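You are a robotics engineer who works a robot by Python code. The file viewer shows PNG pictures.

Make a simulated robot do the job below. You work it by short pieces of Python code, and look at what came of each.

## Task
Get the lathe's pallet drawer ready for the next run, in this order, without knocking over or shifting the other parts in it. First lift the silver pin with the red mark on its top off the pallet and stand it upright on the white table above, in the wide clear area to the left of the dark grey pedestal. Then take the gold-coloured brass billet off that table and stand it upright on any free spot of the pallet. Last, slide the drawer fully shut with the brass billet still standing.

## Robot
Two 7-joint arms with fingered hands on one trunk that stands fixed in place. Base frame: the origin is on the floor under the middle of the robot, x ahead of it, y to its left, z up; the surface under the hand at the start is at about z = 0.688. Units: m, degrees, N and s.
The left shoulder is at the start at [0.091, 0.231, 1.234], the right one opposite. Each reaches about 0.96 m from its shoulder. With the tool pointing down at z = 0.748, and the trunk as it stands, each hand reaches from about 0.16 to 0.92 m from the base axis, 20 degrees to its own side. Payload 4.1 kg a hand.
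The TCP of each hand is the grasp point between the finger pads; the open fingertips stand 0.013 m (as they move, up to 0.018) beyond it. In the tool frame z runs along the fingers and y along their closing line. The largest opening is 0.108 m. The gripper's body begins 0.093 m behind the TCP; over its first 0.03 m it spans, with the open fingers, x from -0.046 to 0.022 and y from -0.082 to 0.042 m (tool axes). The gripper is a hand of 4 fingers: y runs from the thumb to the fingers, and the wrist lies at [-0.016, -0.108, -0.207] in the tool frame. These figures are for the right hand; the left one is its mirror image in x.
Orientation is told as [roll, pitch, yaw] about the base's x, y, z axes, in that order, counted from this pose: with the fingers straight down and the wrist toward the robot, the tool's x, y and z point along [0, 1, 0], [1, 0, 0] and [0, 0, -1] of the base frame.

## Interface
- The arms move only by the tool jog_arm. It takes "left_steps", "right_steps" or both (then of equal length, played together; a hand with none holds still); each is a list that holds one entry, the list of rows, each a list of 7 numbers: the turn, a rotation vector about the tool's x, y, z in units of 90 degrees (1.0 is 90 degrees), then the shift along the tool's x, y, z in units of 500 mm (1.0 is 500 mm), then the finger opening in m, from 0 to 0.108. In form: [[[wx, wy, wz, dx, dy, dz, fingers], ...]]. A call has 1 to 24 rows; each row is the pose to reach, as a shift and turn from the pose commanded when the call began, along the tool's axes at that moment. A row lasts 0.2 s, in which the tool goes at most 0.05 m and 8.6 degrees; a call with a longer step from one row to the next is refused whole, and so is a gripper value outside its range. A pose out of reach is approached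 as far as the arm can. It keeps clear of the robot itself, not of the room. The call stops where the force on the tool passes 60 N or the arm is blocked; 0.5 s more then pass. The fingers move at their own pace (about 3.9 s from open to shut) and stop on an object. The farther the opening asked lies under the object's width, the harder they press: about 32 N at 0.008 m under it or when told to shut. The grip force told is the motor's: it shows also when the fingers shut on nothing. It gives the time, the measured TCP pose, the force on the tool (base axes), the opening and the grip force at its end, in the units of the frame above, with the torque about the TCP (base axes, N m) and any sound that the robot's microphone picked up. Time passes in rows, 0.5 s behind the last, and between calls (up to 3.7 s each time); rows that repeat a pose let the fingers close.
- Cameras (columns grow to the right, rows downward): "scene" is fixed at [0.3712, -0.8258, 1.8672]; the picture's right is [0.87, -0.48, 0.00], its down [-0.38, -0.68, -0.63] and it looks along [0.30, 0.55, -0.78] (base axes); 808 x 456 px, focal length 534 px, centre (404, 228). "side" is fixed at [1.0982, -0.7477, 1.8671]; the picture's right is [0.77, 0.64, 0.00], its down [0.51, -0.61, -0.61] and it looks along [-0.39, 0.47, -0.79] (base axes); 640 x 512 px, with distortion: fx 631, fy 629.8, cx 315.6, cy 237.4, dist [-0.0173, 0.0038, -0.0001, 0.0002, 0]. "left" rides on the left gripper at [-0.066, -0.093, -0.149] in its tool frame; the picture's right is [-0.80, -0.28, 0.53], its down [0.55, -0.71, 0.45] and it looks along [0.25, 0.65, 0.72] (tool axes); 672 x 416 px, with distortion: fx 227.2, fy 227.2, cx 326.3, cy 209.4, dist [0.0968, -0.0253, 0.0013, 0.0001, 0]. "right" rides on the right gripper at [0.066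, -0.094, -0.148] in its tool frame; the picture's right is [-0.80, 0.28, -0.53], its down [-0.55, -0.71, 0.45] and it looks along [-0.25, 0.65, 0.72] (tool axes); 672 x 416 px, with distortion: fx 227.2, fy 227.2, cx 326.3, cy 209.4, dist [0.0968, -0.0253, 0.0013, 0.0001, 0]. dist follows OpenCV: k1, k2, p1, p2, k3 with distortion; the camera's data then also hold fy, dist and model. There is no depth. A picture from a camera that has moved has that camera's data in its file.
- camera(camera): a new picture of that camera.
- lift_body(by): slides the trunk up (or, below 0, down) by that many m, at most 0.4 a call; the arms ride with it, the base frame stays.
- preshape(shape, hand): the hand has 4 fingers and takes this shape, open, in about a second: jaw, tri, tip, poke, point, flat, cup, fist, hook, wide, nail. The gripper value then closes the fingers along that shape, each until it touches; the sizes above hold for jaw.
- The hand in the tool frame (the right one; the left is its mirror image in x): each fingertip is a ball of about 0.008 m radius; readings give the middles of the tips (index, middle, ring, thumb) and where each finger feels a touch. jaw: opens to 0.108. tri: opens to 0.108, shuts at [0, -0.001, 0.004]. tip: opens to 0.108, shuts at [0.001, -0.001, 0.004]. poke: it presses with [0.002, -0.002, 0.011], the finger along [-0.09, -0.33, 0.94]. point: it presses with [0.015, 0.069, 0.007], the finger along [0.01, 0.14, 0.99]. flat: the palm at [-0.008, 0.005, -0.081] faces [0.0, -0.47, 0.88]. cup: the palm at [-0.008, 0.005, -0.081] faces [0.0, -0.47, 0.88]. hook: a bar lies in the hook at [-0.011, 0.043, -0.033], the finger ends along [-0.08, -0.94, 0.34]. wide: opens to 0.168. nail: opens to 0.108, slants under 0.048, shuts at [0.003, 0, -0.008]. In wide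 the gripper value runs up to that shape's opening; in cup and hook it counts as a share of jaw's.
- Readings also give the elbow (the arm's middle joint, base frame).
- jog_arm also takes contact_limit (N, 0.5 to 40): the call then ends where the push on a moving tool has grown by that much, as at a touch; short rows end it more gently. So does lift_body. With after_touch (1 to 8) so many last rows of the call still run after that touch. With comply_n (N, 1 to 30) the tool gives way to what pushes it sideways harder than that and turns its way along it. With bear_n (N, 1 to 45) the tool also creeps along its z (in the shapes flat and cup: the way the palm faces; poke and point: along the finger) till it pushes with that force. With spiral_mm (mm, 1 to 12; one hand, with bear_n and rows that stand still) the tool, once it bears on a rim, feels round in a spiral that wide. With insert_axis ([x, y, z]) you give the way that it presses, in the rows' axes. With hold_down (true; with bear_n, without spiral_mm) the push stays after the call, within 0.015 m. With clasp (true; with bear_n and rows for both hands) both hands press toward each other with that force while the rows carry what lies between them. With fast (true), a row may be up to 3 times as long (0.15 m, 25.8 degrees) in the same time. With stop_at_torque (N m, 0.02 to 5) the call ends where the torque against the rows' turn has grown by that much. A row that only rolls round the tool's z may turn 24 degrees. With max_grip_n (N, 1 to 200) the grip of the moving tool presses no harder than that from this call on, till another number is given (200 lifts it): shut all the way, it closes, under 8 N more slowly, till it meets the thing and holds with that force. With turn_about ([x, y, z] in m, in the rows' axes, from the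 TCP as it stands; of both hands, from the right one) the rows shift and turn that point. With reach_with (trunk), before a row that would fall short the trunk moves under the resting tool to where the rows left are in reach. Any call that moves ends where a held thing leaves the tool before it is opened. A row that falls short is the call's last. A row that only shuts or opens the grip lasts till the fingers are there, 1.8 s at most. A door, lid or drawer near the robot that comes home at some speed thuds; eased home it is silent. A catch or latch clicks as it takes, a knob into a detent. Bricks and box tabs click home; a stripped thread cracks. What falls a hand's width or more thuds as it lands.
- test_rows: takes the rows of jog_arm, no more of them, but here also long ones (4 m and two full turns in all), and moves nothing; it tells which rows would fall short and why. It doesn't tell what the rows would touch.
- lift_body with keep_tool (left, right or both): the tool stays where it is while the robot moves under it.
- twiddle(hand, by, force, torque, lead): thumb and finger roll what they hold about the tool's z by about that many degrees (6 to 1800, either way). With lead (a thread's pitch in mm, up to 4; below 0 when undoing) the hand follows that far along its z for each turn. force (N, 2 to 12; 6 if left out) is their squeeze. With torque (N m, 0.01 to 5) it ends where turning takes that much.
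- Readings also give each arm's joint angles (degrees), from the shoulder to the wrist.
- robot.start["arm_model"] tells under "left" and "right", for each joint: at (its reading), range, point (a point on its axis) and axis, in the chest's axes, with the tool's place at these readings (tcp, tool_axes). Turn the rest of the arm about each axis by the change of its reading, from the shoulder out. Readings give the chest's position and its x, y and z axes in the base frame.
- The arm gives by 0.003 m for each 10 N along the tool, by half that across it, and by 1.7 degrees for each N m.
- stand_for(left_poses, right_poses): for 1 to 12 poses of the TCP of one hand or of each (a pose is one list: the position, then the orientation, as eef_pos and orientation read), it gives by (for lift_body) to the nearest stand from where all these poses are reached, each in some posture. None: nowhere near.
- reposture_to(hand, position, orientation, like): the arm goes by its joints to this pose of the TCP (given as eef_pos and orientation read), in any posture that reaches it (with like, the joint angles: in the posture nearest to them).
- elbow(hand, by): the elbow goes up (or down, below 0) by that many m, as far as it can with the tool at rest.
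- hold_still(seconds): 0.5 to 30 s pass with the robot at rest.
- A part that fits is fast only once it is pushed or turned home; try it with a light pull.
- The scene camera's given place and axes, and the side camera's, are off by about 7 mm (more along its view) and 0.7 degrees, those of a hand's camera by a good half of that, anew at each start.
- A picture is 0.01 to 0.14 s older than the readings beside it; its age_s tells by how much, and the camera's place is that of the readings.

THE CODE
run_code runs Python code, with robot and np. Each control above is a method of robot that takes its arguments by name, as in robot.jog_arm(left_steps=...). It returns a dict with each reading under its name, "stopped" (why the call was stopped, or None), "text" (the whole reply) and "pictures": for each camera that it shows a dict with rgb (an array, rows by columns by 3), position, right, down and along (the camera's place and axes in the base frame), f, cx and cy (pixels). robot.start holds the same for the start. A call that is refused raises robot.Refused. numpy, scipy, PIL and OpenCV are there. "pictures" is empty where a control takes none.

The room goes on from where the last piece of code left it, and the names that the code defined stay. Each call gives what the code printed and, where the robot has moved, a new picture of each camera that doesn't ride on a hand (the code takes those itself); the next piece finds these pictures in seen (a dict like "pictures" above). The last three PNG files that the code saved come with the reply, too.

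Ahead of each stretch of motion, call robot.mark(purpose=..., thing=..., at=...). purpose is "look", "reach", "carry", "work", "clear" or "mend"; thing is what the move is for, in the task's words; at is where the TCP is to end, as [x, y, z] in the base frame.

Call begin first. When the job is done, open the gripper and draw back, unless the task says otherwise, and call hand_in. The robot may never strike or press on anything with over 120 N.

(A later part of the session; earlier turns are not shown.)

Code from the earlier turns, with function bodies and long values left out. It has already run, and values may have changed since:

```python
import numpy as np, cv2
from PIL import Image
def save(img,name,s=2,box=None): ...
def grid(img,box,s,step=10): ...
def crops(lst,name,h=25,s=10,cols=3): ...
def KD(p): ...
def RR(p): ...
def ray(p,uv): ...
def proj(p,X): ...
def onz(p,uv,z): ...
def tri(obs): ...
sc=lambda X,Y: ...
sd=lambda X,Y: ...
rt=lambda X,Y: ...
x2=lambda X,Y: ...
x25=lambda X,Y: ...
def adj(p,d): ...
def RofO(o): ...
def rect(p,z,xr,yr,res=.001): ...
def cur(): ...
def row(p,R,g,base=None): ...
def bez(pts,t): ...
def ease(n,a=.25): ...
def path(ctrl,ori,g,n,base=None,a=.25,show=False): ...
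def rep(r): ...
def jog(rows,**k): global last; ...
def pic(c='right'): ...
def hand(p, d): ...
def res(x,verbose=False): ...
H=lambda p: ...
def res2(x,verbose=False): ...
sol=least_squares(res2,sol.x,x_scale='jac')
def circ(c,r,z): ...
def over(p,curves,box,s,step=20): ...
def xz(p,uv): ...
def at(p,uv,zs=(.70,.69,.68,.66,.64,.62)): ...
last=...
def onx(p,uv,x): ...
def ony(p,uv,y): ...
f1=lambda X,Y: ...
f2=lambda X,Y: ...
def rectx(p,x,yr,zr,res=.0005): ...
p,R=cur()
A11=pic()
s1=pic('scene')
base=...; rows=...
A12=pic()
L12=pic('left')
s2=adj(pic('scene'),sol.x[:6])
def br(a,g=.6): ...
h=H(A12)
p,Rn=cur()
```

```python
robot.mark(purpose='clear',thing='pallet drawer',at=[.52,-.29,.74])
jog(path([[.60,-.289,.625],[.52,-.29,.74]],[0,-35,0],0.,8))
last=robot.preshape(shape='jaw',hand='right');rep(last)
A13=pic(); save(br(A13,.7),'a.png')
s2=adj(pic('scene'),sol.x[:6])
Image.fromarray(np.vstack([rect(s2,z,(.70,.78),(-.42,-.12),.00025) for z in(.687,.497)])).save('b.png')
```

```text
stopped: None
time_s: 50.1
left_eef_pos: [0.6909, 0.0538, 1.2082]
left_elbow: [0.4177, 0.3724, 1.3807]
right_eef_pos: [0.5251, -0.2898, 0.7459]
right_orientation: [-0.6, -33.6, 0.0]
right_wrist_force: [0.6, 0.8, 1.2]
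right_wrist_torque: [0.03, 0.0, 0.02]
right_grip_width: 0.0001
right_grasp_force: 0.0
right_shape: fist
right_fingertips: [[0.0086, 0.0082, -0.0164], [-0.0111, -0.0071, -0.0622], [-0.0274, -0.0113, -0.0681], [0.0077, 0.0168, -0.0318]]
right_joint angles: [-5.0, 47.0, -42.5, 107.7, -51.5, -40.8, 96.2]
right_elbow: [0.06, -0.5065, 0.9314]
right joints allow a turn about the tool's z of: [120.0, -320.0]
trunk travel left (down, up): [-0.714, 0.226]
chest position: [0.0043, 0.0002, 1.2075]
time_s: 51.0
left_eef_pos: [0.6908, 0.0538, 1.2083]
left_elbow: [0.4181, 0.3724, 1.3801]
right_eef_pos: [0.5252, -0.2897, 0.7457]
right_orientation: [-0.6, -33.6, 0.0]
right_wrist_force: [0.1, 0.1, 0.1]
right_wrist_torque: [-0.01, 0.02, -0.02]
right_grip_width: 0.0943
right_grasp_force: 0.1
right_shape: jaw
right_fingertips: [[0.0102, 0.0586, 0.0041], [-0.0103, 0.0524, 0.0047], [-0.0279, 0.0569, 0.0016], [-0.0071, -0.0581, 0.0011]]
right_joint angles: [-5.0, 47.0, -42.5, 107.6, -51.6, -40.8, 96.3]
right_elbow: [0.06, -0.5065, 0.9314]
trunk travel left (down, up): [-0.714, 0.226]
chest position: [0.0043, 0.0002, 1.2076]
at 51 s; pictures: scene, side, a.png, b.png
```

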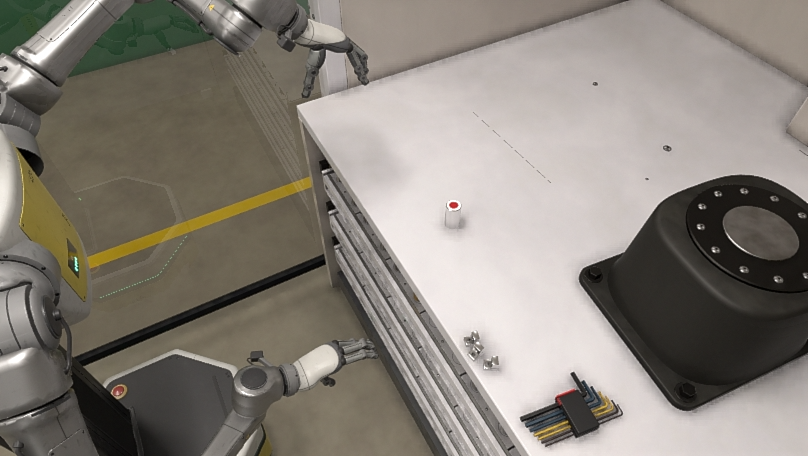

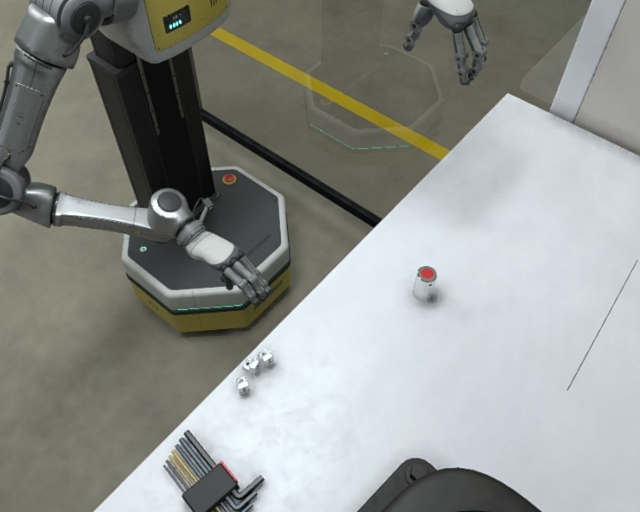

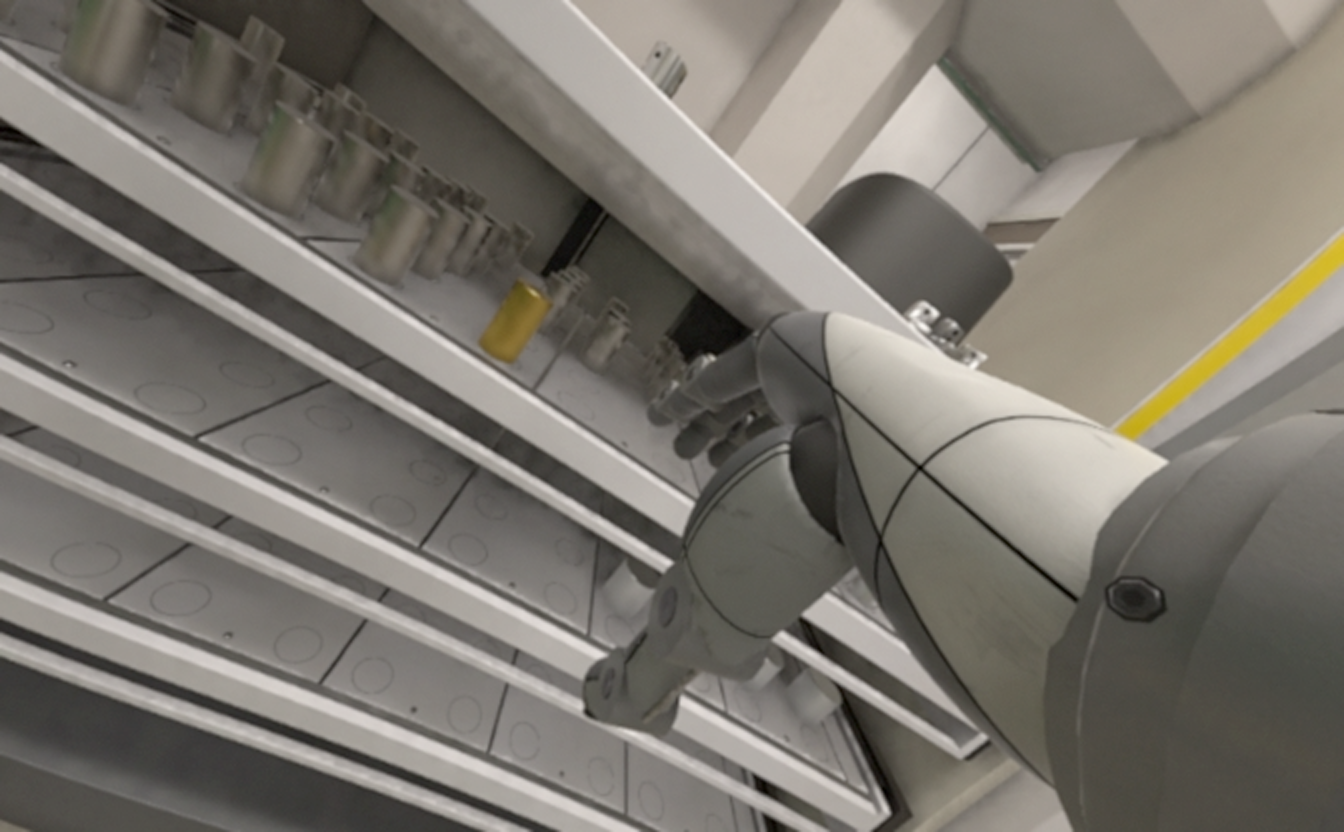

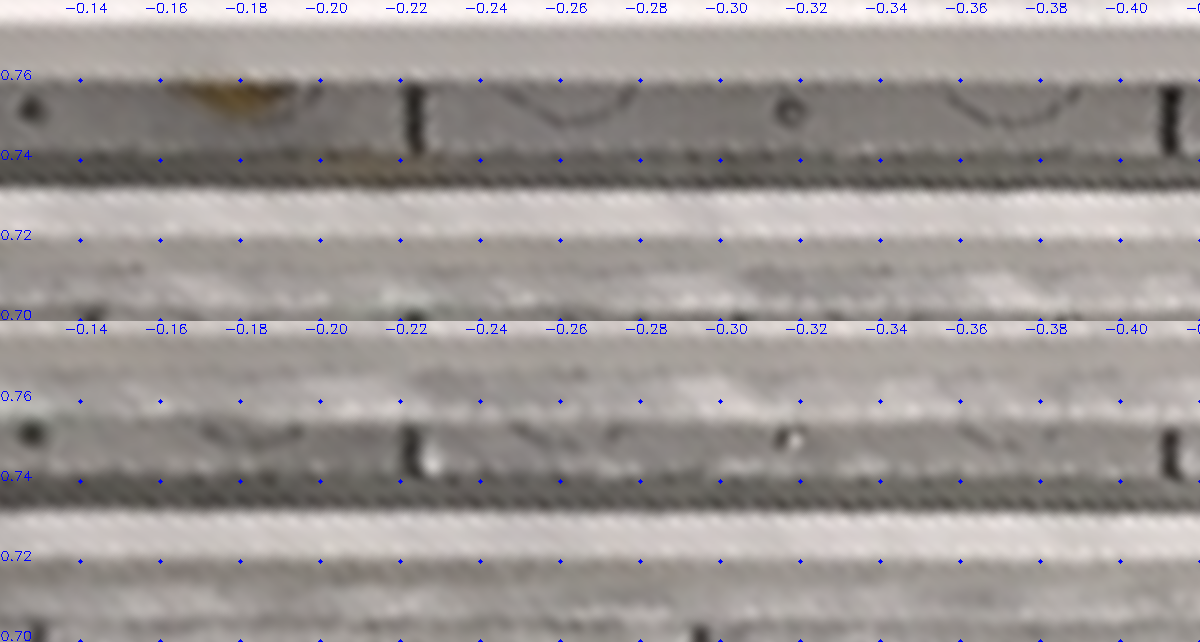

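Request:
hand_in()

```text
Handed in.
```

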